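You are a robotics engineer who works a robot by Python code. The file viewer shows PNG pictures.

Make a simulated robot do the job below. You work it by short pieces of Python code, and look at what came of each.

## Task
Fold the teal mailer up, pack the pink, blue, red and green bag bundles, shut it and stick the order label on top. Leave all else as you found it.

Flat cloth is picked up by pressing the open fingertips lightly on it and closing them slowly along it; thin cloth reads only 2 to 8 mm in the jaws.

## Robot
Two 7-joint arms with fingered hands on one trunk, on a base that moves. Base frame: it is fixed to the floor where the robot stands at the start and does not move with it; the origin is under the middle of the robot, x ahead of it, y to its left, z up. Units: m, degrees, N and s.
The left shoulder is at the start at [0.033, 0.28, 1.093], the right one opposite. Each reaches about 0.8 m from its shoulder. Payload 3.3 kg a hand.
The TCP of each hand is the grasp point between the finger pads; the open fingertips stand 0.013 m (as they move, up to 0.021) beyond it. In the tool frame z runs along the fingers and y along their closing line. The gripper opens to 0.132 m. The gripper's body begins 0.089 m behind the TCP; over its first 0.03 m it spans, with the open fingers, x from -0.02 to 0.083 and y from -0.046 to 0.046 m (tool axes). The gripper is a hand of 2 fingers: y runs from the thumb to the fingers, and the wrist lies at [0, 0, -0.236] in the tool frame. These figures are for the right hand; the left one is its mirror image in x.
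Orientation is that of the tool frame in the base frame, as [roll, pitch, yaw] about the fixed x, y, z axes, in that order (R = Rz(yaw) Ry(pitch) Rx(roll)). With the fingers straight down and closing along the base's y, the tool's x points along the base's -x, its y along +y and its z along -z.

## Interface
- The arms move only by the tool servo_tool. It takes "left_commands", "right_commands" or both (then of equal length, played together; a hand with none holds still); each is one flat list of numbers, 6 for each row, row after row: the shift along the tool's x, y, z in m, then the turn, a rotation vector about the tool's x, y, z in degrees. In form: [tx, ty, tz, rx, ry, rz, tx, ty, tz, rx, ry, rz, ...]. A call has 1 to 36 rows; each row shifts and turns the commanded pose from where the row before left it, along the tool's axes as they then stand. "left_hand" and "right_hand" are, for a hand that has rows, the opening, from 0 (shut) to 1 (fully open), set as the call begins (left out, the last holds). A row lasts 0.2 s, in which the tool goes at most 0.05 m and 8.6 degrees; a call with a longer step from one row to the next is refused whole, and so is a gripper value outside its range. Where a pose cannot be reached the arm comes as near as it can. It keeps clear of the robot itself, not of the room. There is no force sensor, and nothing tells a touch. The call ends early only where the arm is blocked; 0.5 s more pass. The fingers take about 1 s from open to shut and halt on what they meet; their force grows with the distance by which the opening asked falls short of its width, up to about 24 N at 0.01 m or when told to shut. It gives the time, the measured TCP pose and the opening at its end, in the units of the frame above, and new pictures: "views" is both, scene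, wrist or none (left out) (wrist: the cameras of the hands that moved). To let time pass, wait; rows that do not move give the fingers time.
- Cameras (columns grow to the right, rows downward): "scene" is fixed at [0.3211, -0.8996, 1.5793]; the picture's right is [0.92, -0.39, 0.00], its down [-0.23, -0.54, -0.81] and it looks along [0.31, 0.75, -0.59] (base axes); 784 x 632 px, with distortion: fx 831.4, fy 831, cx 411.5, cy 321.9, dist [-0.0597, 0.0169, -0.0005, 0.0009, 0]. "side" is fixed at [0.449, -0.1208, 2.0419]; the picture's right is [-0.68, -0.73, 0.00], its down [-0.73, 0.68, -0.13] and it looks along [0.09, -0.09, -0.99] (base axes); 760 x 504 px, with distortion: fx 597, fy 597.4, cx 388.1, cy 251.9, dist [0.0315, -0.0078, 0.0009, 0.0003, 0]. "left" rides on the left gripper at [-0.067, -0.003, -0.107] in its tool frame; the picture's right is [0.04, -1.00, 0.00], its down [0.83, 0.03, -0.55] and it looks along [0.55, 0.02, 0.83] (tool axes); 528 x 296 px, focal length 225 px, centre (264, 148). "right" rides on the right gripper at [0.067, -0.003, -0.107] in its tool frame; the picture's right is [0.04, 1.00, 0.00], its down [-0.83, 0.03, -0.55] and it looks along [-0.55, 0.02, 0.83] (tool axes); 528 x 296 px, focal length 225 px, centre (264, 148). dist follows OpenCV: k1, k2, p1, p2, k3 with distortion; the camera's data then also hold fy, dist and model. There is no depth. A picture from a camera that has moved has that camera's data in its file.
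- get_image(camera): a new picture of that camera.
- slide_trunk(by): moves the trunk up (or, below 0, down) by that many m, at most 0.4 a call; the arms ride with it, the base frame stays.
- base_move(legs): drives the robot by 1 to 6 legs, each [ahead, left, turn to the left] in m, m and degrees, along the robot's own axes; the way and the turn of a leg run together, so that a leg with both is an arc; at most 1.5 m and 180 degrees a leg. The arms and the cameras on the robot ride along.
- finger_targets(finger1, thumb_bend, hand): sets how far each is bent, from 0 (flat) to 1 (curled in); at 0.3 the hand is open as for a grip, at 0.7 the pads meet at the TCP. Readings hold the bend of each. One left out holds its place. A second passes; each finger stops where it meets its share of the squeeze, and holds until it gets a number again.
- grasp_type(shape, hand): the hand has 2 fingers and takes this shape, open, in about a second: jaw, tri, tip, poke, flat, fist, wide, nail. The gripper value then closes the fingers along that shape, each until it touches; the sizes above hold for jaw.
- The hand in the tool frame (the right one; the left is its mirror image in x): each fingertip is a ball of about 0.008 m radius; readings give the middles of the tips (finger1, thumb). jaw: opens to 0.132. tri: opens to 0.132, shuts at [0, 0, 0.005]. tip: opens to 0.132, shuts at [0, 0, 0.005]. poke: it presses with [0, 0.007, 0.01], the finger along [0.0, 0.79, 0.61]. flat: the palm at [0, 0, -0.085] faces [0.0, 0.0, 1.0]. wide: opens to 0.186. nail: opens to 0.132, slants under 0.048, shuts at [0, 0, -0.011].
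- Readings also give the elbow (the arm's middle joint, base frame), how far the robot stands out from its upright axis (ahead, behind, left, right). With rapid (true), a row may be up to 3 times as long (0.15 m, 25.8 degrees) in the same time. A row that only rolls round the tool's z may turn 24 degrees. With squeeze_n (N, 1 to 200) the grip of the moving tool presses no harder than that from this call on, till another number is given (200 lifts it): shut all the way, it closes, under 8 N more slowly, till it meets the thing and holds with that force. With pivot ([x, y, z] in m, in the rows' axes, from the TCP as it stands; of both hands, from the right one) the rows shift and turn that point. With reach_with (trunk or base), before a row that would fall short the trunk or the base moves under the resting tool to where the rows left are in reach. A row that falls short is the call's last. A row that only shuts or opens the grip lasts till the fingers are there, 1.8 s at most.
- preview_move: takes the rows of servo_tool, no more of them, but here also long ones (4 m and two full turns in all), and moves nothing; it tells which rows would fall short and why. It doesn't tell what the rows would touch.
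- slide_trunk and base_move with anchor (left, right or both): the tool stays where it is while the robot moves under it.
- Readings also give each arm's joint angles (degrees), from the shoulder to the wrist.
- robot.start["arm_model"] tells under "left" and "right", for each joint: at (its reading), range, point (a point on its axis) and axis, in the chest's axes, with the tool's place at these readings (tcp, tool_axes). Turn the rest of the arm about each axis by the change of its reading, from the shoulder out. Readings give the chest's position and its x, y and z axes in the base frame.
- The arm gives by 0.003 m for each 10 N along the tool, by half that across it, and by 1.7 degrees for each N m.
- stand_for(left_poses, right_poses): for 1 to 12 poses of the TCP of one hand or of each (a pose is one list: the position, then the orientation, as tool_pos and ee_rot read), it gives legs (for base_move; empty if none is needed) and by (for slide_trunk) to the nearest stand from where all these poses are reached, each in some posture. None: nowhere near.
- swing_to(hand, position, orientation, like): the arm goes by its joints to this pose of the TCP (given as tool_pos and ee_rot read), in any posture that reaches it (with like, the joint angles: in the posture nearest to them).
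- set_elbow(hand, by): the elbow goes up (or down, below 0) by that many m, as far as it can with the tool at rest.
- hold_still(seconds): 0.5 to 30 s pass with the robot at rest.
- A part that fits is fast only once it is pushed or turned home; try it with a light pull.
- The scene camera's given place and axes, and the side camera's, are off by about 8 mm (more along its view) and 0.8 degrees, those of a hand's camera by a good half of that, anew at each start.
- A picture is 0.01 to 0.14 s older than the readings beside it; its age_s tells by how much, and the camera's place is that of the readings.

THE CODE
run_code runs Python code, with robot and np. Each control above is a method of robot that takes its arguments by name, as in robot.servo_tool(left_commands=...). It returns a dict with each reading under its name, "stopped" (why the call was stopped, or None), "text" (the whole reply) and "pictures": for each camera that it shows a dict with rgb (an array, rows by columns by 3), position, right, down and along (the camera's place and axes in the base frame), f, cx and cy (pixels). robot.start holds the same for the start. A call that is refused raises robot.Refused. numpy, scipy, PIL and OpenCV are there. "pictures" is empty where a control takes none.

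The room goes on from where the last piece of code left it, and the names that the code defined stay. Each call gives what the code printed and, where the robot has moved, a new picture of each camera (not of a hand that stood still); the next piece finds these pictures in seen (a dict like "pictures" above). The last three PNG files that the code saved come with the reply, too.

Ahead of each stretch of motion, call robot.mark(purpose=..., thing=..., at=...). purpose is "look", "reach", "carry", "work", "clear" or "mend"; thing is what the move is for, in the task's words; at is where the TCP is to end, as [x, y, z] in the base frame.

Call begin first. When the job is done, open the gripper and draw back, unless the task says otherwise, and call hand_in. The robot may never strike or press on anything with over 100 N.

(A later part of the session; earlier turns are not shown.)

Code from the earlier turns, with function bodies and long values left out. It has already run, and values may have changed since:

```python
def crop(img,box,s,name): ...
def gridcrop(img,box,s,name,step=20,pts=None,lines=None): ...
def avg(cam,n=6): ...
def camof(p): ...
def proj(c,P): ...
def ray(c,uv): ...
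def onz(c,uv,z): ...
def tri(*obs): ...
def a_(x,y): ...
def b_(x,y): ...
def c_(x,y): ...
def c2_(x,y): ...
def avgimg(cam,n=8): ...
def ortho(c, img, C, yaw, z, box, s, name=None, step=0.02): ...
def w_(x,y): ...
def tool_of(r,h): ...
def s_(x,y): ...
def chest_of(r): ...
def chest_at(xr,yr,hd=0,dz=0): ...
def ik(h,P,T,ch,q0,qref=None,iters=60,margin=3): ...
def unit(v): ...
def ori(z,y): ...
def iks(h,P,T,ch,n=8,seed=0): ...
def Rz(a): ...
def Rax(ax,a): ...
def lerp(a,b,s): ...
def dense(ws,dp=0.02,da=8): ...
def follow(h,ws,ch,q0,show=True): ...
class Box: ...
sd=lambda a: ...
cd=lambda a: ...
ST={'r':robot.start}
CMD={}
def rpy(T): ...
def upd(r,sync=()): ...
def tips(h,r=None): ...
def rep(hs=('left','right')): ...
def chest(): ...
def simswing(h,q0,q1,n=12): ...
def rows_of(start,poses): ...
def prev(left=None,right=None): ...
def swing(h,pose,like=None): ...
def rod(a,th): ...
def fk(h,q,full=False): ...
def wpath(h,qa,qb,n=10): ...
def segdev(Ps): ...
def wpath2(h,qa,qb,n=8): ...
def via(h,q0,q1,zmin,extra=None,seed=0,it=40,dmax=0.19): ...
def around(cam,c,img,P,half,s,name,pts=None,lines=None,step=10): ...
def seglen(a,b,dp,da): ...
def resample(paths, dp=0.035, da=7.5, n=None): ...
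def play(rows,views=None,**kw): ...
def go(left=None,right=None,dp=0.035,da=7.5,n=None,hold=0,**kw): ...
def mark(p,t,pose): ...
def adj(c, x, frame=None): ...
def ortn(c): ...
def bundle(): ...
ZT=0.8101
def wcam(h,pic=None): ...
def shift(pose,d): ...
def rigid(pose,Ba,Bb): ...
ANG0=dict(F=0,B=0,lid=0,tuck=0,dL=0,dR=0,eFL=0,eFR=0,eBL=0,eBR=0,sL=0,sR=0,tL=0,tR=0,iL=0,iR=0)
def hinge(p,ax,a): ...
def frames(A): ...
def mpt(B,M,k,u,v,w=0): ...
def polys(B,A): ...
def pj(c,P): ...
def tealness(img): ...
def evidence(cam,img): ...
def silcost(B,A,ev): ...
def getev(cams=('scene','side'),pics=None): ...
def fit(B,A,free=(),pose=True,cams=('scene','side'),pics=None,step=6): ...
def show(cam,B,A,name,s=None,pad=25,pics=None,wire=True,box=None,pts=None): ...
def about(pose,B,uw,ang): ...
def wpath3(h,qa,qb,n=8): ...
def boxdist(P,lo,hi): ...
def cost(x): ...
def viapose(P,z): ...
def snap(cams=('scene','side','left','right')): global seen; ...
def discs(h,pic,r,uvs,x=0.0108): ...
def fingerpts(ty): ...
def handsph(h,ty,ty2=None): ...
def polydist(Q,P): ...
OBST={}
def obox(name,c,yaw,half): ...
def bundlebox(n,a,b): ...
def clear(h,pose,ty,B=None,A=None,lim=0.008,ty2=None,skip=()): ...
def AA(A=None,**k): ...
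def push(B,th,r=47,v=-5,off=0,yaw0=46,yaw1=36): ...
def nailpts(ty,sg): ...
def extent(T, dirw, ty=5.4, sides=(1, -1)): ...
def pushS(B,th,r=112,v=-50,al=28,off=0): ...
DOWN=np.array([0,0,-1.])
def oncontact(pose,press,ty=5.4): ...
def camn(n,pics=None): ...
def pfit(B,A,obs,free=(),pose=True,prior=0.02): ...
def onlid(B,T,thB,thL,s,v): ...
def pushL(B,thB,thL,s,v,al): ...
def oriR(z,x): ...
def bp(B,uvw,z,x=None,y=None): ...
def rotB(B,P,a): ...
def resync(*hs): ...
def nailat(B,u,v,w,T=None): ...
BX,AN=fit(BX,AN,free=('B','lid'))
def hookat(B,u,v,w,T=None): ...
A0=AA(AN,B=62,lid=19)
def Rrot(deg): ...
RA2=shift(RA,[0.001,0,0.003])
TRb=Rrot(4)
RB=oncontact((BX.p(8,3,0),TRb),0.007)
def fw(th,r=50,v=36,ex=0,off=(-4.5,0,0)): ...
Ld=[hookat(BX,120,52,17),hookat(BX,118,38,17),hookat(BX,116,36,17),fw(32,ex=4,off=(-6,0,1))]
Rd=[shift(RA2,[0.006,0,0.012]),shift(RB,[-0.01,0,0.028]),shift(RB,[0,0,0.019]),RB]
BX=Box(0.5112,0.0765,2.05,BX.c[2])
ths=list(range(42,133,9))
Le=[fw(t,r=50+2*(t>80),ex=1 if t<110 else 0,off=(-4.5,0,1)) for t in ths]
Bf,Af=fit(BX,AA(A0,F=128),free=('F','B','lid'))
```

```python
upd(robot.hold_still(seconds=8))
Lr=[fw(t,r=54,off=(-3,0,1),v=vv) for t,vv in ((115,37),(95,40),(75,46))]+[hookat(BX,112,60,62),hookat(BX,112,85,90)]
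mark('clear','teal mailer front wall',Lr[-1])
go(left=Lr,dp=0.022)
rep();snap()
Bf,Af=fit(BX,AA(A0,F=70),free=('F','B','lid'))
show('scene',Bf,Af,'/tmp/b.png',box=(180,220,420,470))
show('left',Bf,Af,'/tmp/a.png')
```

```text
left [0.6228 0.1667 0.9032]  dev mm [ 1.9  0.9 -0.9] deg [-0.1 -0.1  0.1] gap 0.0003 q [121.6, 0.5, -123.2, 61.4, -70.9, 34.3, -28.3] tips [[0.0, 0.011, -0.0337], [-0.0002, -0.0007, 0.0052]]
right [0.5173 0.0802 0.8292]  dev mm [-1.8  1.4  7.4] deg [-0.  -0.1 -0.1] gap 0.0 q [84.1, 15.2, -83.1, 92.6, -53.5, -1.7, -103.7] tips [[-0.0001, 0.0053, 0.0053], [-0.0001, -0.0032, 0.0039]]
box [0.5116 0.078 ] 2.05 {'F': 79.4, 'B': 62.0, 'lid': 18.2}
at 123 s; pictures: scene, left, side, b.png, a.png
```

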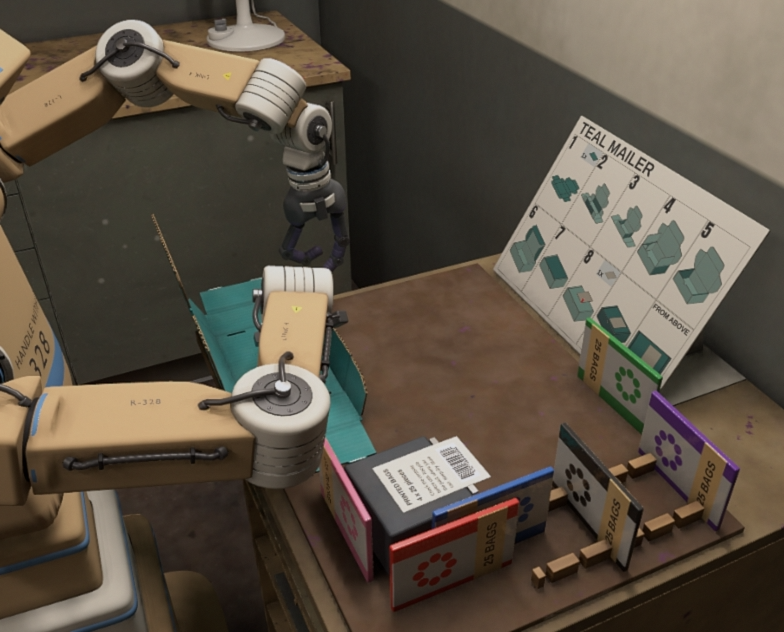

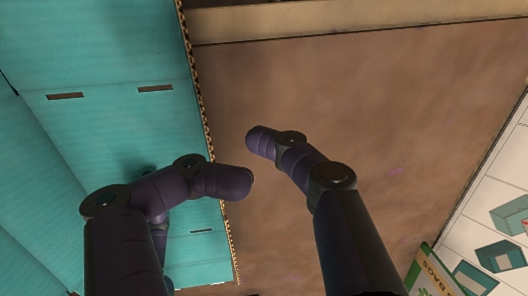

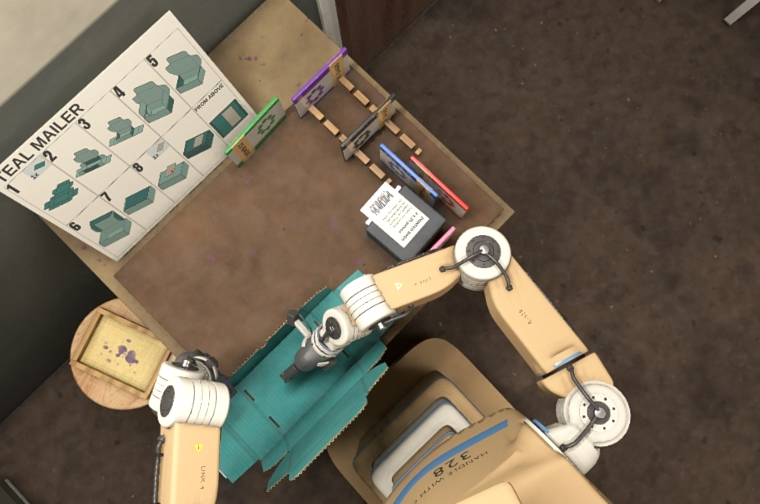

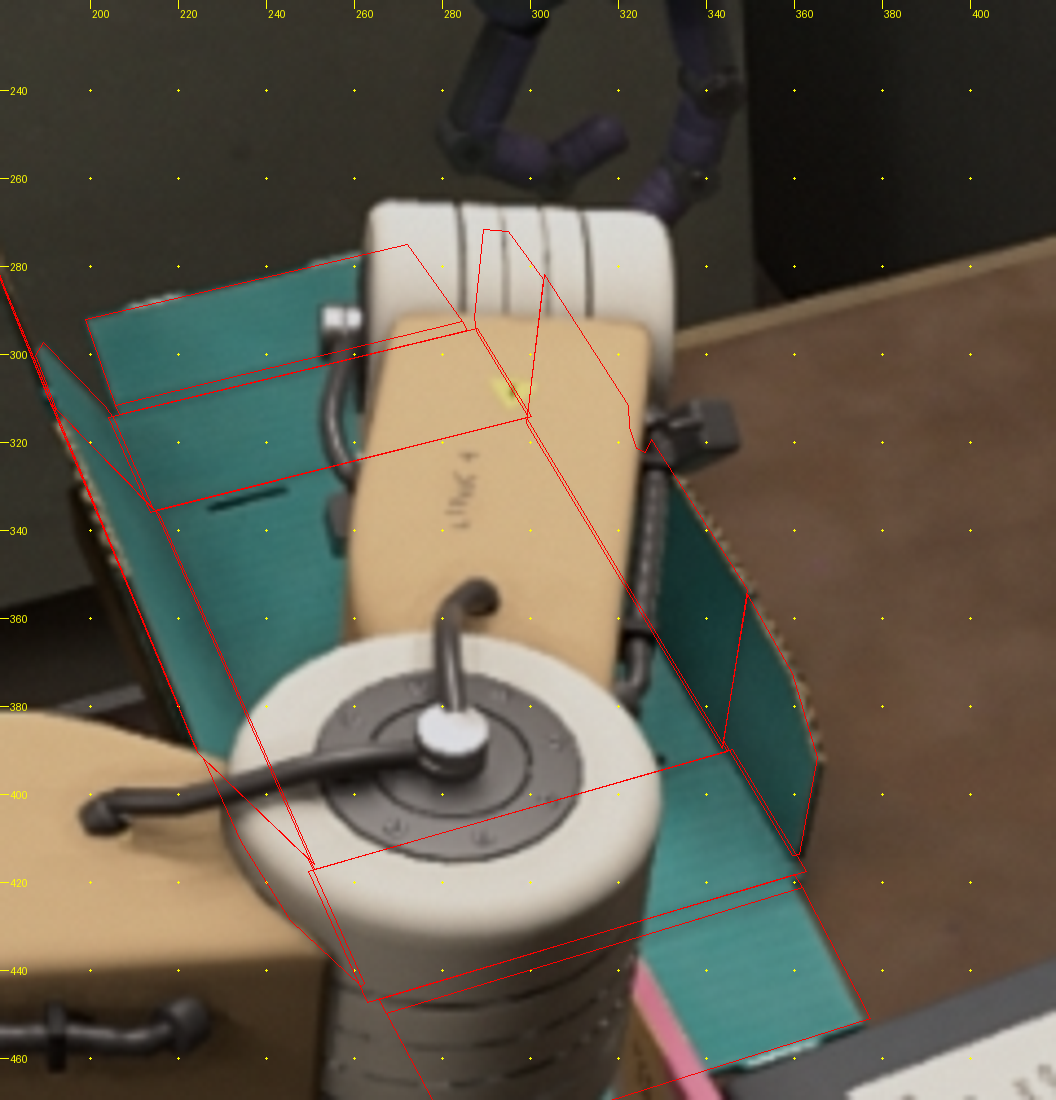

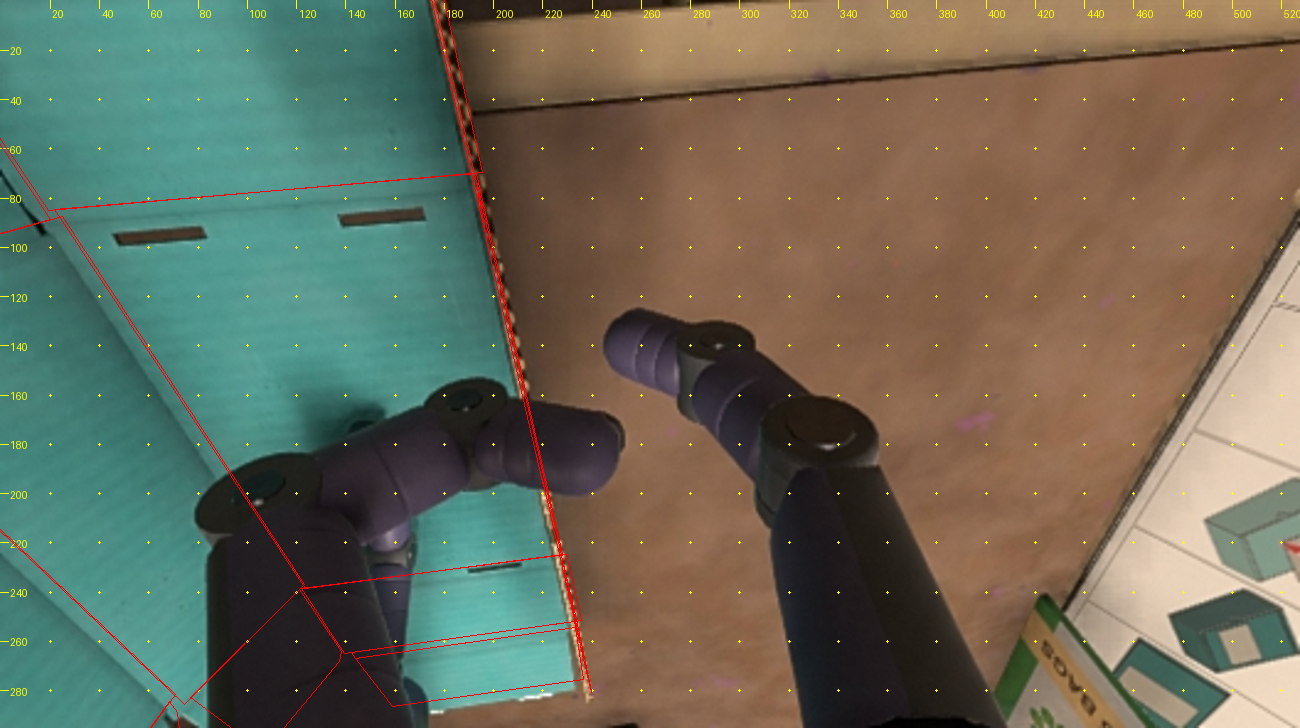

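```python
BX=Box(0.5114,0.0765,2.0,BX.c[2]);A0=AA(AN,F=79.4,B=62,lid=18.5)
def oL(el,B=None):  # left hand from the left, closing along u, camera below
    B=B or BX;return ori(B.d(0,-cd(el),-sd(el)),B.d(-1,0,0))
print(oL(90).round(2))
for el,u0,v0 in ((35,22,84),(37,22,84),(33,22,90)):
    HL=oncontact((BX.p(u0,v0,0),oL(el)),0.0)
    print(el,[ (b,clear('left',HL,5.4,BX,AA(A0,B=b,lid=23),0.008)) for b in (110,125,135)])
HL=oncontact((BX.p(22,84,0),oL(35)),0.0)
LP=[(BX.p(60,110,105),oL(70)),(BX.p(24,112,70),oL(42)),shift(HL,BX.d(0,0.004,0.012)),HL]
qL=ST['r']['left_joint angles'];qR=ST['r']['right_joint angles']
follow('left',[CMD['left']]+LP,chest(),qL)
def pushB(th,v=-10,r=52,off=0,al=21,el=8):
    n=np.array([-sd(th),0,-cd(th)]);rad=np.array([-cd(th),0,sd(th)])
    z=-unit(np.array([-sd(al)*cd(el),-cd(al)*cd(el),sd(el)]));x=unit(n-z*(n@z));T=ori(BX.d(*z),BX.d(*np.cross(z,x)))
    return (BX.p(*(np.array([-69,v,-0.75])+rad*r+n*(extent(T,BX.d(*-n))*1000+0.9+off))),T)
RP=[pushB(62,off=10,el=6)]+[pushB(t,el=6+(t-62)*0.3) for t in (62,80,100,120,135)]
for t,p in zip((62,62,80,100,120,135),RP): print(t,clear('right',p,5.4,BX,AA(A0,B=t),0.008))
for q,pts in iks('right',*RP[0],chest(),n=14): print(q.round(0),pts[3].round(2))
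```

```text
[[ 0.03 -1.    0.  ]
 [-1.   -0.03 -0.  ]
 [ 0.   -0.   -1.  ]]
35 [(110, ['base/ftip 4', 'eFL/tmid 8', 'iL/cam 8', 'mat/ftip 5']), (125, ['base/ftip 4', 'dL/palm 2', 'eFL/tmid 8', 'iL/cam 8', 'mat/ftip 5']), (135, ['base/ftip 4', 'dL/fprox -0', 'eFL/tmid 8', 'eBL/fmid 3', 'iL/cam 8', 'mat/ftip 5'])]
37 [(110, ['base/ftip 4', 'dL/brk 8', 'mat/ftip 6']), (125, ['base/ftip 4', 'dL/palm -1', 'mat/ftip 6']), (135, ['base/ftip 4', 'dL/fprox -2', 'eBL/fmid 3', 'mat/ftip 6'])]
33 [(110, ['base/ftip 3', 'eFL/tmid 7', 'iL/cam 3', 'mat/ftip 5']), (125, ['base/ftip 3', 'eFL/tmid 7', 'iL/cam 3', 'mat/ftip 5']), (135, ['base/ftip 3', 'dL/fmid 5', 'eFL/tmid 7', 'eBL/fmid 3', 'iL/cam 3', 'mat/ftip 5'])]
    0 [0.621 0.166 0.904] [ 122.    0. -124.   62.  -70.   35.  -28.] err 0.0000 elbow [0.41 0.28 1.22]
    1 [0.568 0.189 0.915] [ 121.   28. -111.   86.  -64.   34.  -24.] err 0.0000 elbow [0.39 0.41 1.2 ]
    2 [0.531 0.189 0.88 ] [ 97.  54. -94. 101. -48.  31. -30.] err 0.0000 elbow [0.33 0.52 1.1 ]
    3 [0.53  0.165 0.837] [ 82.  53. -88.  98. -41.  29. -35.] err 0.0000 elbow [0.34 0.52 1.05]
    4 [0.53  0.161 0.825] [ 79.  52. -87.  97. -41.  28. -37.] err 0.0000 elbow [0.34 0.51 1.04]
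62 []
62 ['B/ttip 2', 'lid/fdist 4']
80 ['B/ttip 3', 'lid/fdist 5']
100 ['B/ftip 4', 'lid/ftip 6']
120 ['B/ttip 5', 'lid/ftip 6']
135 ['B/ttip 5', 'lid/ftip 7']
[  2.  22. -34. 127. -36. -15.  -4.] [ 0.16 -0.36  0.81]
[ 12.  32. -51. 127. -19. -14.  -1.] [ 0.2  -0.4   0.84]
[ 33.  39. -80. 127.   5. -13.   4.] [ 0.27 -0.42  0.88]
at 123 s; pictures: none, as the robot has not moved
```

```python
def oR(el,yawd,roll):
    # right hand pointing left; el: elevation of the wrist, yawd: wrist toward the robot, roll 0 camera forward, 90 up, 180 toward the robot
    z=-np.array([-sd(yawd)*cd(el),-cd(yawd)*cd(el),sd(el)]);f=unit(np.array([1.,0,0])-z*z[0]);up=np.cross(f,z)
    if up[2]<0: up=-up
    x=f*cd(roll)+up*sd(roll);return ori(BX.d(*z),BX.d(*np.cross(z,x)))
print(oR(48,0,0).round(2),CMD['right'][1].round(2))
RPa=[(BX.p(6,-5,36),oR(48,3,0)),(BX.p(-10,-100,70),oR(44,5,45)),(BX.p(-45,-185,85),oR(34,10,95)),(BX.p(-105,-200,70),oR(20,16,150)),(BX.p(-130,-150,45),oR(10,20,190)),(BX.p(-124,-70,34),RP[0][1]),RP[0]]
res=follow('right',[CMD['right']]+RPa,chest(),qR)
for a,b in zip([CMD['right']]+RPa[:-1],RPa):
    print([clear('right',lerp(a,b,f),5.4,BX,A0,0.012) for f in (0.33,0.66,1)])
follow('right',RP,chest(),res[-1][0])
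HL=oncontact((BX.p(22,86,0),oL(34)),0.0)
LP=[(BX.p(60,110,105),oL(70)),(BX.p(24,112,70),oL(42)),shift(HL,BX.d(0,0.004,0.012)),HL]
for a,b in zip([CMD['left']]+LP[:-1],LP):
    print([clear('left',lerp(a,b,f),ty,BX,A0,0.012) for f,ty in ((0.33,60),(0.66,30),(1,5.4))])
```

```text
[[ 1.    0.03 -0.02]
 [ 0.03 -0.74  0.67]
 [ 0.   -0.67 -0.74]] [[ 1.   -0.03  0.05]
 [-0.06 -0.74  0.67]
 [ 0.02 -0.67 -0.74]]
    0 [0.519 0.079 0.822] [  84.   16.  -85.   92.  -51.   -1. -104.] err 0.0000 elbow [ 0.43 -0.31  1.05]
    1 [0.518 0.072 0.846] [  89.   17.  -87.   92.  -51.    6. -105.] err 0.0000 elbow [ 0.43 -0.32  1.07]
    2 [ 0.505 -0.024  0.88 ] [  97.   39.  -95.  110.  -42.   12. -148.] err 0.0000 elbow [ 0.39 -0.42  1.1 ]
    3 [ 0.473 -0.11   0.895] [ 141.   39. -144.  132.  -10.    6. -169.] err 0.1004 elbow [ 0.32 -0.43  1.25]
    4 [ 0.413 -0.127  0.88 ] [ 114.  -20. -144.  141.  -81.  -86.  -99.] err 0.2534 elbow [ 0.4  -0.15  1.16]
    5 [ 0.387 -0.078  0.855] [  95.   -7. -144.  141.  -81. -112. -169.] err 0.1817 elbow [ 0.43 -0.21  1.08]
    6 [0.39  0.002 0.844] [ 104.  -19. -144.  141.  -81. -112. -169.] err 0.1300 elbow [ 0.41 -0.15  1.12]
    7 [0.399 0.063 0.845] [ 102.  -20. -144.  137.  -81. -112. -169.] err 0.0790 elbow [ 0.41 -0.15  1.11]
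[['base/ftip 4', 'mat/ftip 6'], ['base/ftip 12'], []]
[[], [], []]
[[], [], []]
[[], [], []]
[[], [], []]
[[], [], []]
[[], [], []]
    0 [0.399 0.063 0.845] [ 102.  -20. -144.  137.  -81. -112. -169.] err 0.0658 elbow [ 0.41 -0.15  1.11]
    1 [0.408 0.063 0.85 ] [ 103.  -20. -144.  136.  -81. -112. -169.] err 0.0622 elbow [ 0.41 -0.15  1.11]
    2 [0.422 0.063 0.858] [ 103.  -20. -144.  136.  -81. -112. -159.] err 0.0476 elbow [ 0.41 -0.15  1.11]
    3 [0.439 0.064 0.863] [ 104.  -20. -144.  136.  -81. -111. -140.] err 0.0600 elbow [ 0.41 -0.15  1.12]
    4 [0.456 0.065 0.862] [ 106.  -20. -144.  137.  -81. -107. -121.] err 0.0830 elbow [ 0.41 -0.15  1.13]
    5 [0.468 0.065 0.857] [ 107.  -20. -144.  137.  -81. -105. -106.] err 0.1013 elbow [ 0.41 -0.15  1.13]
[[], [], []]
[[], [], []]
[['F/ttip -4', 'eFL/tdist -4'], ['F/tdist 11', 'eFL/tmid 3'], ['eFL/tmid 10']]
[['base/ftip 11', 'F/tdist -1', 'eFL/tmid -8'], ['base/ftip 7', 'F/tdist 4', 'eFL/tmid -6', 'iL/cam 9', 'mat/ftip 9'], ['base/ftip 4', 'eFL/tmid 8', 'iL/cam 5', 'mat/ftip 5']]
at 123 s; pictures: none, as the robot has not moved
```

```python
RPa=[(BX.p(6,-5,36),oR(48,3,0)),(BX.p(-5,-95,85),oR(46,5,-30)),(BX.p(-45,-180,115),oR(36,10,-80)),(BX.p(-110,-195,100),oR(24,14,-130)),(BX.p(-135,-150,55),oR(12,18,-162)),(BX.p(-124,-70,34),RP[0][1]),RP[0]]
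res=follow('right',[CMD['right']]+RPa,chest(),qR)
for a,b in zip([CMD['right']]+RPa[:-1],RPa):
    print([clear('right',lerp(a,b,f),5.4,BX,A0,0.015) for f in (0.33,0.66,1)])
follow('right',RP,chest(),res[-1][0])
```

```text
0 [0.519 0.079 0.822] [  84.   16.  -85.   92.  -51.   -1. -104.] err 0.0000 elbow [ 0.43 -0.31  1.05]
    1 [0.518 0.072 0.846] [  89.   17.  -87.   92.  -51.    6. -105.] err 0.0000 elbow [ 0.43 -0.32  1.07]
    2 [ 0.51  -0.019  0.895] [ 94.  36. -83. 108. -53.  12. -73.] err 0.0000 elbow [ 0.4  -0.41  1.09]
    3 [ 0.473 -0.105  0.925] [ 85.  62. -74. 125. -46.  17. -26.] err 0.0000 elbow [ 0.31 -0.5   1.07]
    4 [ 0.408 -0.122  0.91 ] [ 62.  81. -71. 140. -24.  13.  14.] err 0.0000 elbow [ 0.21 -0.54  1.06]
    5 [ 0.382 -0.078  0.865] [ 36.  73. -76. 139.  -1.   5.  25.] err 0.0000 elbow [ 0.21 -0.53  1.  ]
    6 [0.39  0.002 0.844] [ 26.  52. -74. 132.   2.  -5.   4.] err 0.0000 elbow [ 0.23 -0.47  0.91]
    7 [0.399 0.063 0.845] [ 26.  38. -71. 127.  -2. -13.   2.] err 0.0000 elbow [ 0.25 -0.42  0.87]
[['base/ftip 4', 'table/ftip 14', 'mat/ftip 6'], ['base/ftip 12', 'mat/ftip 14'], []]
[[], [], []]
[[], ['pink/cam 12'], []]
[[], [], []]
[[], [], []]
[[], [], []]
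[[], [], ['B/ttip 12', 'lid/ftip 14']]
    0 [0.399 0.063 0.845] [ 26.  38. -70. 127.  -3. -13.   2.] err 0.0000 elbow [ 0.25 -0.42  0.86]
    1 [0.408 0.063 0.85 ] [ 27.  37. -69. 127.  -4. -13.   4.] err 0.0000 elbow [ 0.25 -0.42  0.87]
    2 [0.422 0.063 0.858] [ 32.  36. -65. 129. -14. -21.  30.] err 0.0000 elbow [ 0.27 -0.41  0.88]
    3 [0.439 0.064 0.863] [ 39.  34. -63. 129. -26. -27.  60.] err 0.0000 elbow [ 0.3  -0.4   0.89]
    4 [0.456 0.065 0.862] [ 47.  31. -61. 126. -37. -29.  90.] err 0.0000 elbow [ 0.33 -0.39  0.91]
    5 [0.468 0.065 0.857] [ 52.  29. -60. 123. -45. -29. 112.] err 0.0000 elbow [ 0.35 -0.38  0.92]
at 123 s; pictures: none, as the robot has not moved
```

```python
HL=oncontact((BX.p(19,85,0),oL(35)),0.0045)
LP=[(BX.p(70,108,105),oL(72)),(BX.p(16,112,80),oL(42)),shift(HL,BX.d(-0.004,0.004,0.018)),HL]
mark('reach','teal mailer base',HL)
upd(robot.grasp_type(shape='wide',hand='left'))
go(left=LP,left_hand=0.0,dp=[0.03,0.03,0.025,0.009])
rep();snap()
Bf,Af=fit(BX,A0,free=('F','B','lid'))
print([BX.loc(t).round(1) for t in tips('left')])
```

```text
left [0.5289 0.1636 0.8234]  dev mm [1.5 1.5 2.7] deg [-0.1  0.2 -0.2] gap 0.1251 q [88.7, 51.9, -103.2, 97.4, -29.7, 30.6, -32.7] tips [[0.0003, 0.0709, 0.0052], [0.0001, -0.0791, 0.0022]]
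right [0.5174 0.0804 0.8292]  dev mm [-1.7  1.6  7.4] deg [-0.2 -0.1 -0.1] gap 0.0 q [84.1, 15.2, -83.1, 92.4, -53.5, -1.6, -103.8] tips [[-0.0001, 0.0053, 0.0053], [-0.0001, -0.0032, 0.0039]]
box [0.5106 0.0772] 1.75 {'F': 96.7, 'B': 62.4, 'lid': 18.1}
[array([-50.4,  82.3,  10.8]), array([99.6, 84.2, 11.9])]
at 126 s; pictures: scene, left, side
```

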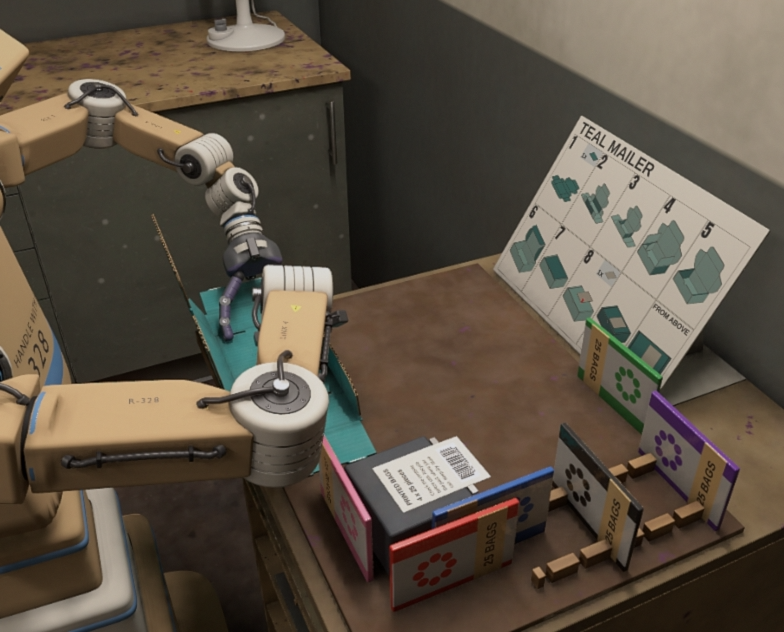

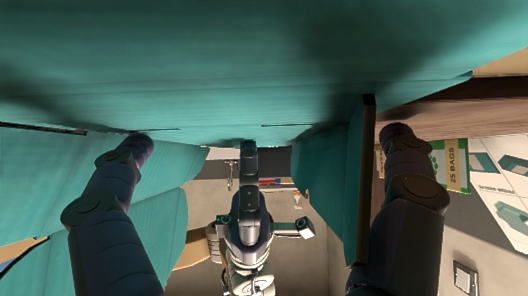

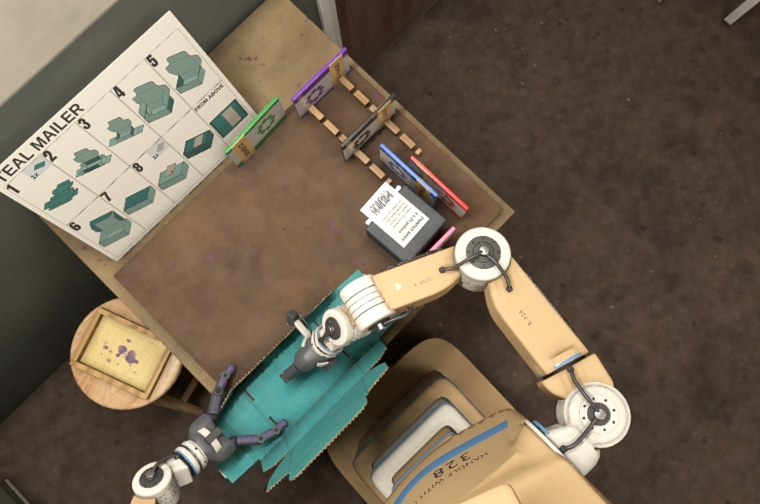

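```python
r=upd(robot.hold_still(seconds=0.5));rep();snap()
print(r['text'])
Bf,Af=fit(BX,AA(A0,F=95),free=('F','B','lid','eFL'))
show('left',Bf,Af,'/tmp/a.png')
show('side',Bf,Af,'/tmp/b.png')
```

```text
left [0.5272 0.1633 0.8226]  dev mm [-0.2  1.2  1.9] deg [-0.1  0.5 -0.4] gap 0.1228 q [88.7, 51.8, -103.2, 97.3, -29.8, 30.8, -32.6] tips [[0.0, 0.0698, 0.0041], [-0.0003, -0.0745, 0.0057]]
right [0.5175 0.0804 0.8292]  dev mm [-1.6  1.6  7.4] deg [-0.2 -0.1 -0.1] gap 0.0 q [84.1, 15.2, -83.1, 92.3, -53.5, -1.5, -103.9] tips [[-0.0001, 0.0053, 0.0053], [-0.0001, -0.0032, 0.0039]]
clock: 126.8
left_tool_pos: [0.5272, 0.1633, 0.8226]
left_ee_rot: [179.2, -55.1, -87.7]
left_finger_gap: 0.1228
left_shape: wide
left_bend: [0.32, 0.31]
left_fingertips: [[0.0, 0.0698, 0.0041], [-0.0003, -0.0745, 0.0057]]
left_joint angles: [88.7, 51.8, -103.2, 97.3, -29.8, 30.8, -32.6]
left_elbow: [0.3358, 0.5138, 1.0706]
right_tool_pos: [0.5175, 0.0804, 0.8292]
right_ee_rot: [-138.4, -1.2, -3.4]
right_finger_gap: 0.0
right_shape: jaw
right_bend: [0.71, 0.7]
right_fingertips: [[-0.0001, 0.0053, 0.0053], [-0.0001, -0.0032, 0.0039]]
right_joint angles: [84.1, 15.2, -83.1, 92.3, -53.5, -1.5, -103.9]
right_elbow: [0.4273, -0.3111, 1.0487]
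trunk travel left (down, up): [-0.376, 0.385]
robot x, y, heading: [0.1025, 0.0175, -0.3]
stands out: [0.504, 0.302, 0.562, 0.387]
chest position: [0.1227, 0.0199, 1.0929]
chest axes: [[0.9979, 0.0025, -0.0653], [-0.0025, 1.0, -0.0006], [0.0653, 0.0007, 0.9979]]
box [0.5106 0.0772] 1.75 {'F': 96.5, 'B': 62.4, 'lid': 18.1, 'eFL': -1.5}
at 127 s; pictures: scene, side, a.png, b.png
```

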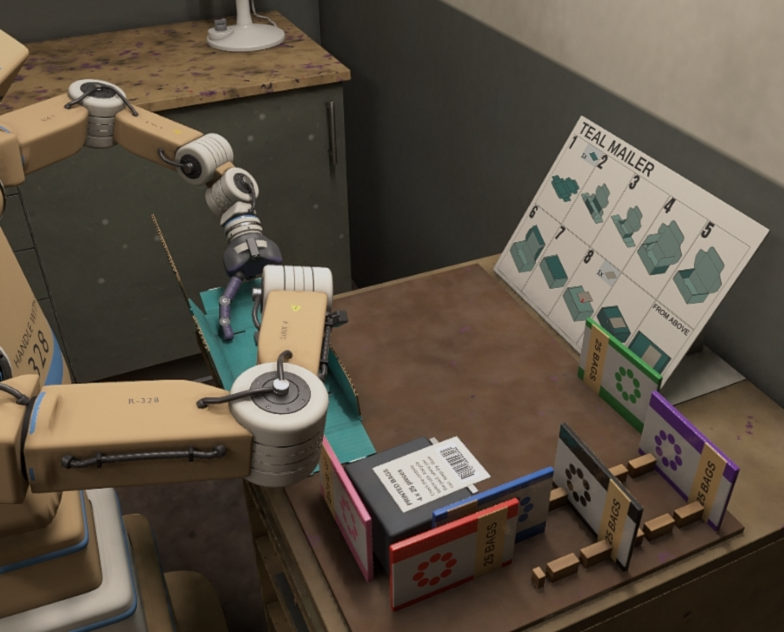

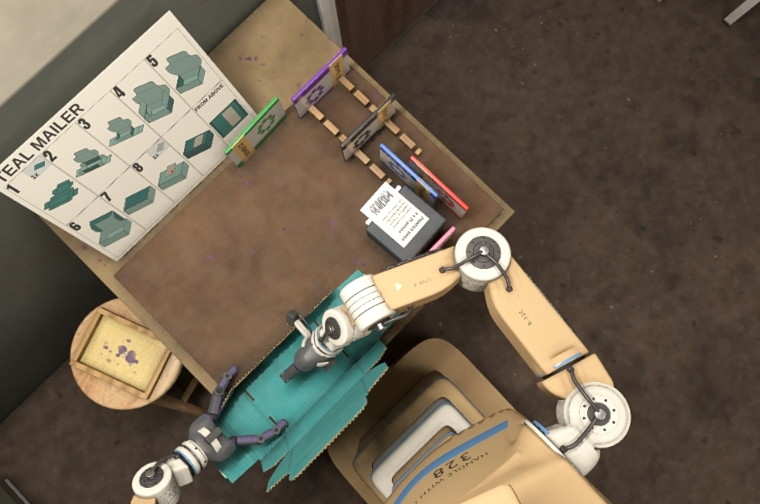

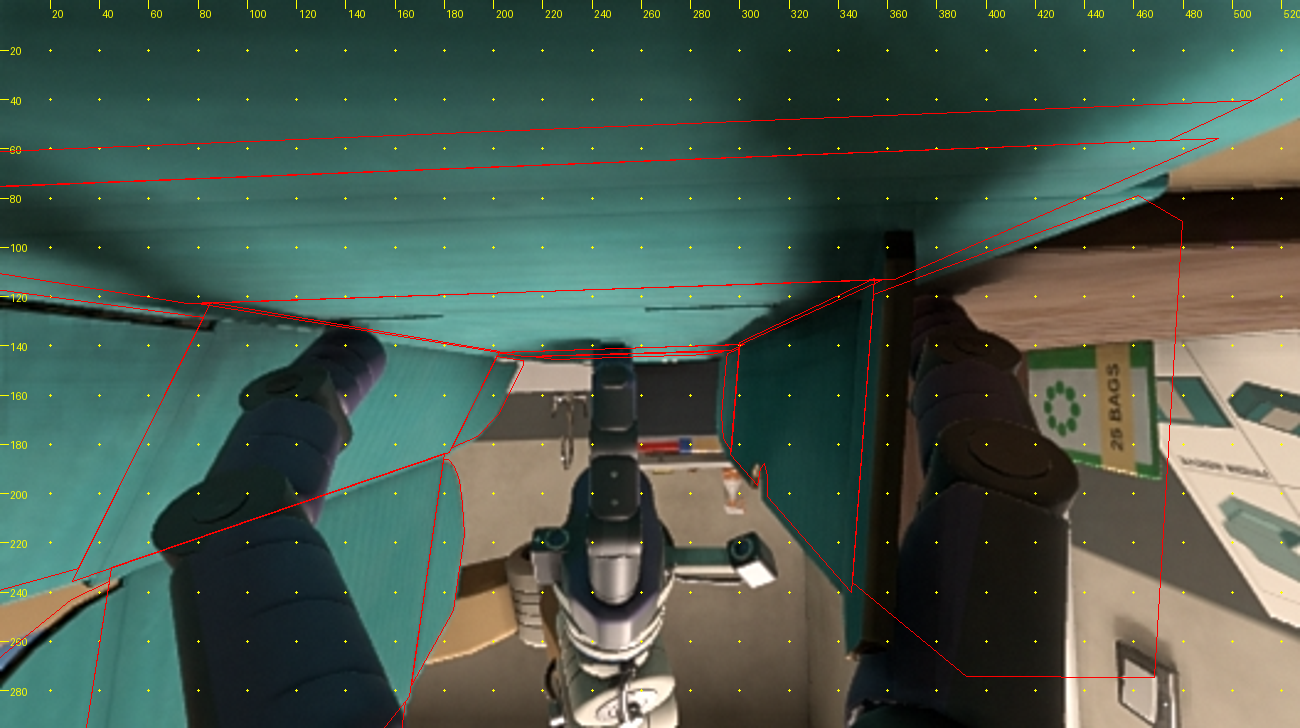

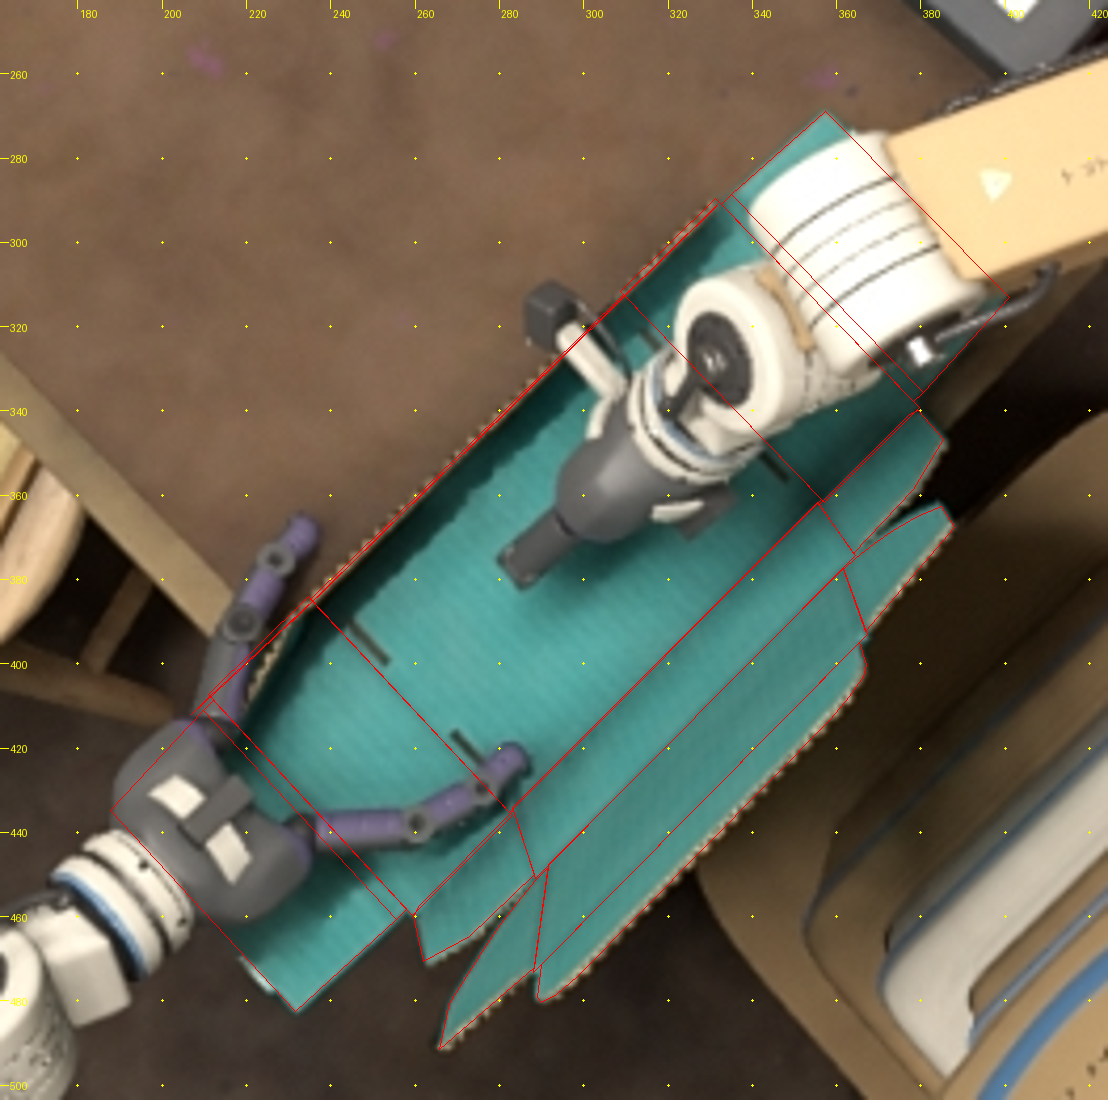

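```python
BX=Box(0.511,0.0765,1.85,BX.c[2])
T=oL(34);T=Rax(BX.d(0,1,0),-3.0)@T
print('finger side dz',(T@np.array([0,0.04,0]))[2])
p=BX.p(50,88,0);p[2]=ZT+extent(T,DOWN,40,sides=(1,))-0.0045;HL=(p,T)
print([ (b,clear('left',HL,40,BX,AA(A0,B=b,lid=23),0.008)) for b in (110,125,135)])
mark('mend','teal mailer base',HL)
up=shift(HL,[0,0,0.011])
go(left=[shift(CMD['left'],[0.003,0,0.010]),up],dp=0.012,hold=2,left_hand=0.34,squeeze_n=200)
rep();print([BX.loc(t).round(1) for t in tips('left')])
```

```text
finger side dz -0.002093438249717754
[(110, ['base/ftip -1', 'eFL/tprox -2', 'iL/cam 3', 'mat/ftip 0']), (125, ['base/ftip -1', 'eFL/tprox -2', 'iL/cam 3', 'mat/ftip 0']), (135, ['base/ftip -1', 'dL/fprox 4', 'eFL/tprox -2', 'iL/cam 3', 'mat/ftip 0'])]
left [0.56   0.1665 0.8318]  dev mm [ 1.9  0.4 -1.7] deg [-0.1 -0.1  0.1] gap 0.0626 q [89.2, 49.6, -102.3, 91.3, -29.2, 33.4, -35.4] tips [[-0.0003, 0.0384, 0.0049], [0.0007, -0.0399, 0.0056]]
right [0.5175 0.0805 0.8292]  dev mm [-1.6  1.7  7.4] deg [-0.2 -0.1 -0. ] gap 0.0 q [84.1, 15.2, -83.1, 92.5, -53.5, -1.6, -103.8] tips [[-0.0001, 0.0053, 0.0053], [-0.0001, -0.0032, 0.0039]]
[array([13.7, 84.4, 16.7]), array([91.9, 83.4, 21.3])]
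at 129 s; pictures: scene, left, side
```

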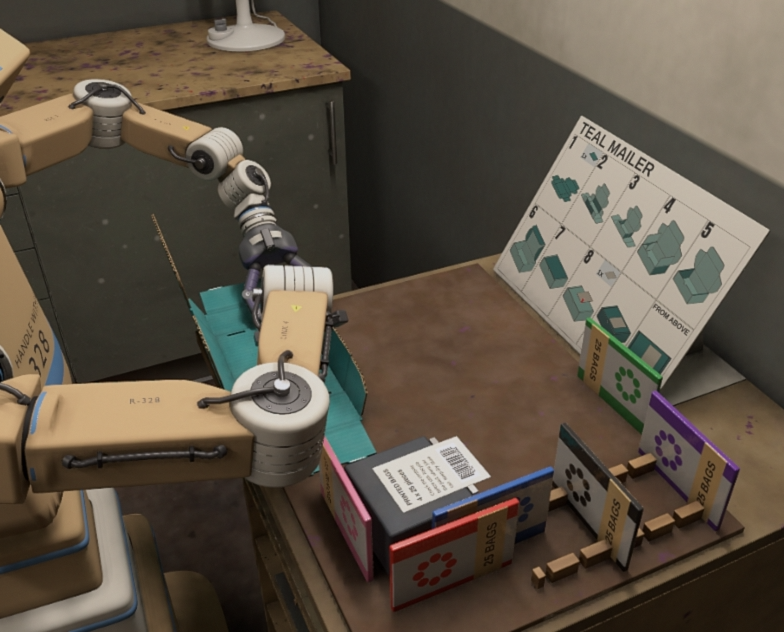

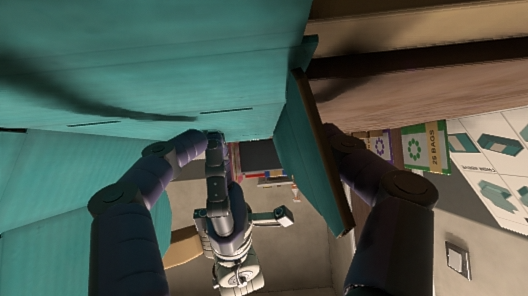

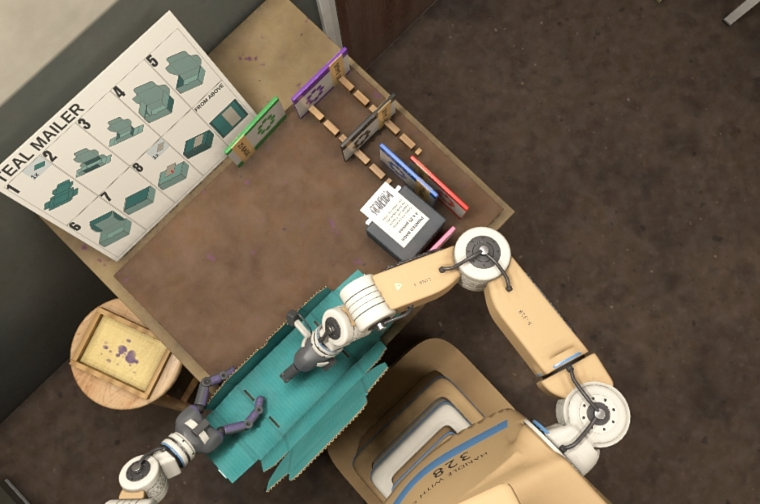

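```python
mark('reach','teal mailer back wall',RP[0])
Rw=[CMD['right']]+RPa
go(left=[HL]*len(Rw),right=Rw,dp=[0.006]+[0.04]*5+[0.035,0.03],da=8.2)
rep();snap()
Bf,Af=fit(BX,A0,free=('F','B','lid'))
print([BX.loc(t).round(1) for t in tips('left')],[BX.loc(t).round(1) for t in tips('right')])
```

```text
left [0.5607 0.1661 0.826 ]  dev mm [2.6 0.  3.5] deg [-0.6  0.5 -0. ] gap 0.0632 q [88.2, 49.1, -102.4, 89.9, -28.8, 34.3, -35.8] tips [[0.0004, 0.0401, 0.0055], [0.0007, -0.0399, 0.0056]]
right [0.3991 0.0636 0.8437]  dev mm [-0.3  1.  -1.4] deg [ 0.4  0.1 -0.2] gap 0.0 q [28.4, 38.4, -75.2, 126.5, 1.5, -12.5, 2.2] tips [[0.0002, 0.0076, 0.0049], [0.0002, -0.0021, 0.0023]]
box [0.5102 0.0769] 1.85 {'F': 78.3, 'B': 62.0, 'lid': 18.5}
[array([12.6, 83.1, 11.5]), array([92.5, 82.9, 15.1])] [array([-114.1,   -2.7,   39.5]), array([-110.7,   -7.6,   31.5])]
at 136 s; pictures: scene, right, left, side
```

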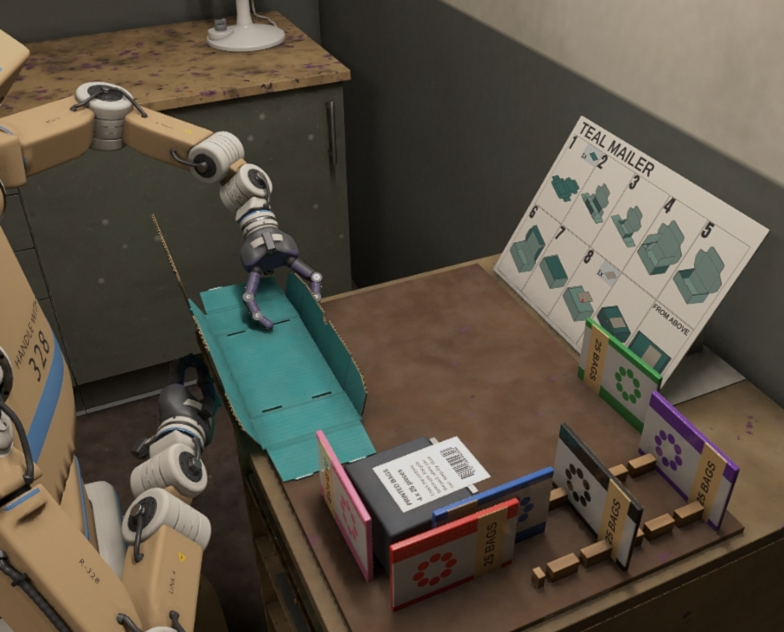

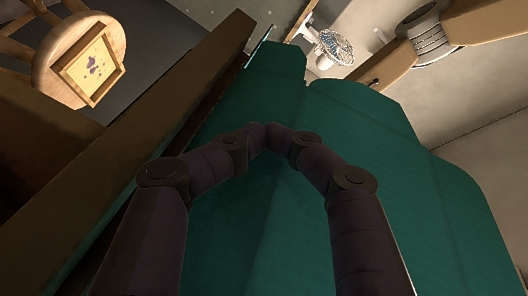

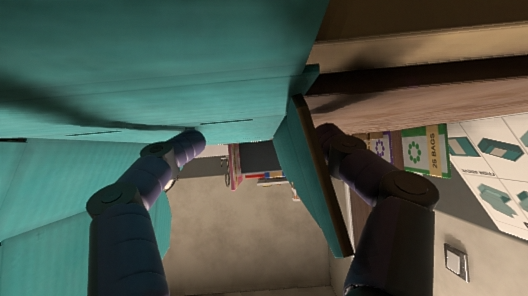

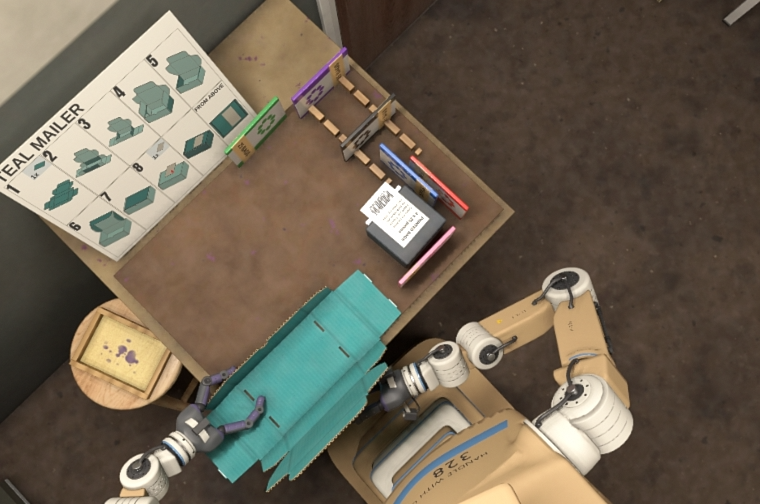

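```python
BX=Box(0.5106,0.0767,1.85,BX.c[2])
def pushB(th,v=15,r=51,off=0,al=21):
    el=6+(th-62)*0.27;tr=62+(th-62)*0.4
    n=np.array([-sd(th),0,-cd(th)]);rad=np.array([-cd(th),0,sd(th)]);n2=np.array([-sd(tr),0,-cd(tr)])
    z=-unit(np.array([-sd(al)*cd(el),-cd(al)*cd(el),sd(el)]));x=unit(n2-z*(n2@z));T=ori(BX.d(*z),BX.d(*np.cross(z,x)))
    return (BX.p(*(np.array([-69,v,-0.75])+rad*r+n*(extent(T,BX.d(*-n))*1000+0.9+off))),T)
ths=[62,72,82,92,102,112,122,130,136]
RP=[pushB(t) for t in ths]
for t,p in list(zip(ths,RP))[::2]: print(t,clear('right',p,5.4,BX,AA(A0,B=t),0.008))
mark('work','teal mailer back wall',RP[-1])
go(right=RP,dp=0.011)
rep();snap()
Bf,Af=fit(BX,AA(A0,B=133),free=('F','B','lid'))
show('scene',Bf,Af,'/tmp/b.png')
```

```text
62 ['B/ftip 2', 'lid/fdist 5', 'dR/brk 7']
82 ['B/ttip 3']
102 ['B/ttip 4']
122 ['B/ttip 5']
136 ['B/ttip 5']
left [0.5608 0.1661 0.826 ]  dev mm [2.7 0.  3.5] deg [-0.6  0.5 -0. ] gap 0.0632 q [88.1, 49.1, -102.3, 89.9, -28.7, 34.2, -35.8] tips [[0.0004, 0.0401, 0.0055], [0.0007, -0.0399, 0.0056]]
right [0.4635 0.0916 0.8607]  dev mm [-1.1  1.4  2.2] deg [ 0.3  0.4 -0.5] gap 0.0 q [57.0, 26.8, -71.6, 122.1, -33.4, -31.6, 65.1] tips [[0.0002, 0.0076, 0.0049], [-0.0001, -0.0021, 0.0029]]
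box [0.5106 0.076 ] 2.35 {'F': 79.0, 'B': 127.0, 'lid': 20.0}
at 138 s; pictures: scene, right, side, b.png
```

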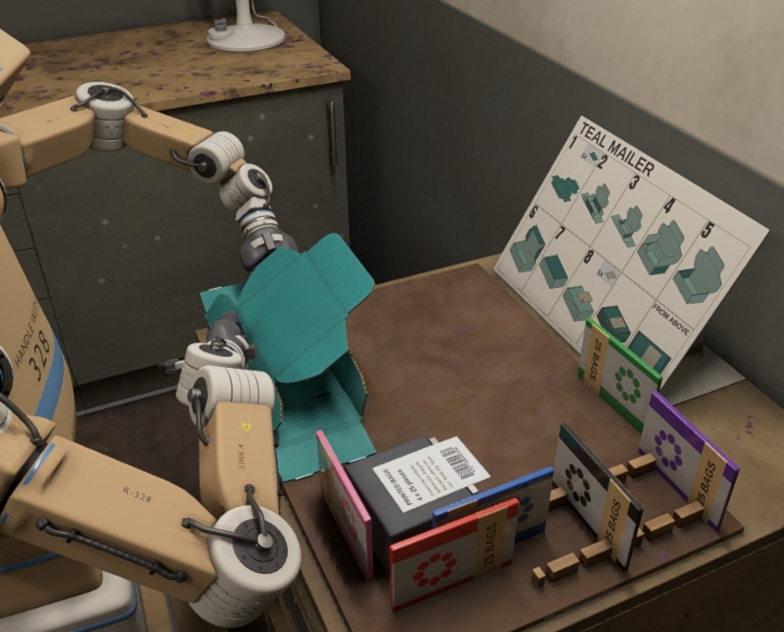

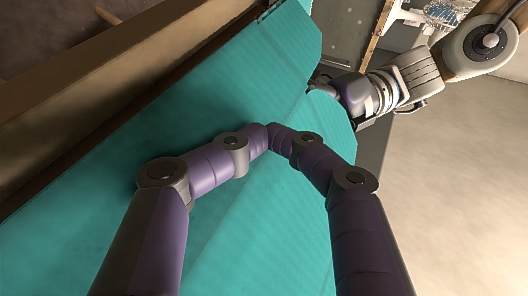

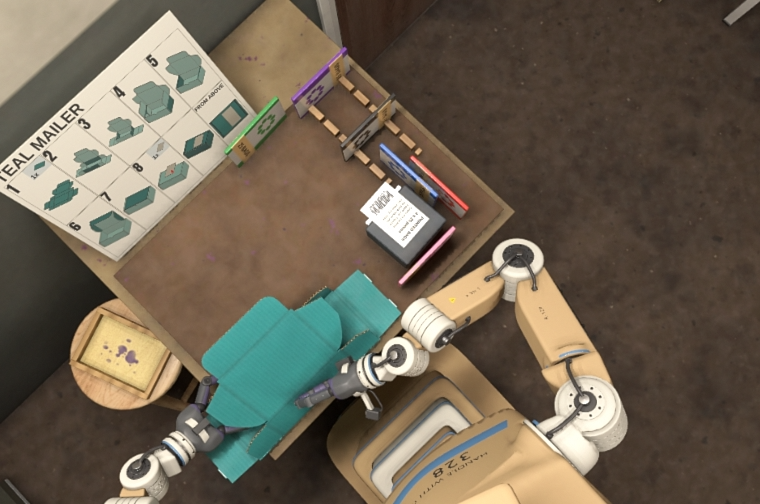

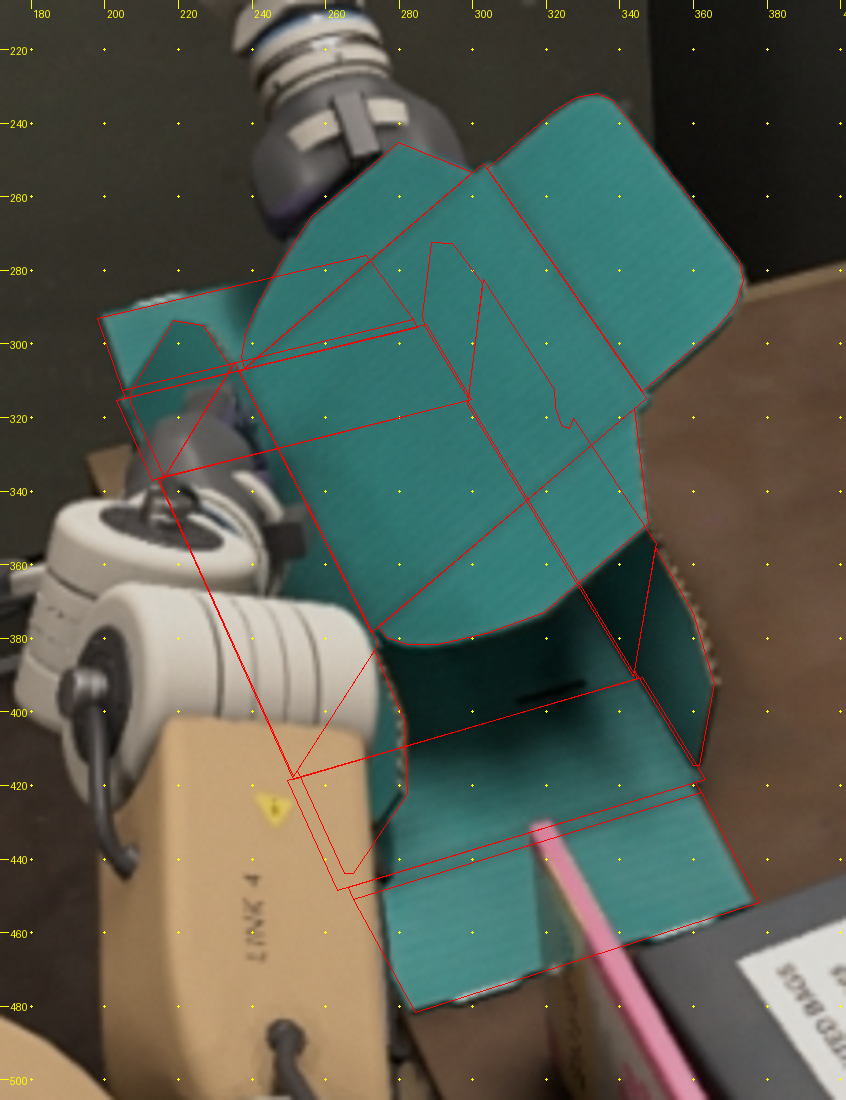

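```python
RP2=[pushB(141,r=52),pushB(146,r=52)]
go(right=RP2,dp=0.005)
rep();snap()
Bf,Af=fit(BX,AA(A0,B=134),free=('F','B','lid'))
show('scene',Bf,Af,'/tmp/b.png')
```

```text
left [0.5604 0.1659 0.8258]  dev mm [ 2.3 -0.2  3.3] deg [-0.6  0.4  0.2] gap 0.0628 q [88.1, 49.1, -102.4, 89.9, -28.6, 34.2, -35.8] tips [[-0.0003, 0.0387, 0.0048], [0.0007, -0.0399, 0.0056]]
right [0.4706 0.0932 0.8558]  dev mm [-2.8  2.7  1.2] deg [-0.  -0.1 -0.4] gap 0.0 q [59.9, 25.2, -71.5, 119.9, -38.0, -31.0, 71.4] tips [[-0.0005, 0.0081, 0.0062], [0.0004, -0.0009, 0.0015]]
box [0.511  0.0763] 2.35 {'F': 79.4, 'B': 134.4, 'lid': 20.8}
at 139 s; pictures: scene, right, side, b.png
```

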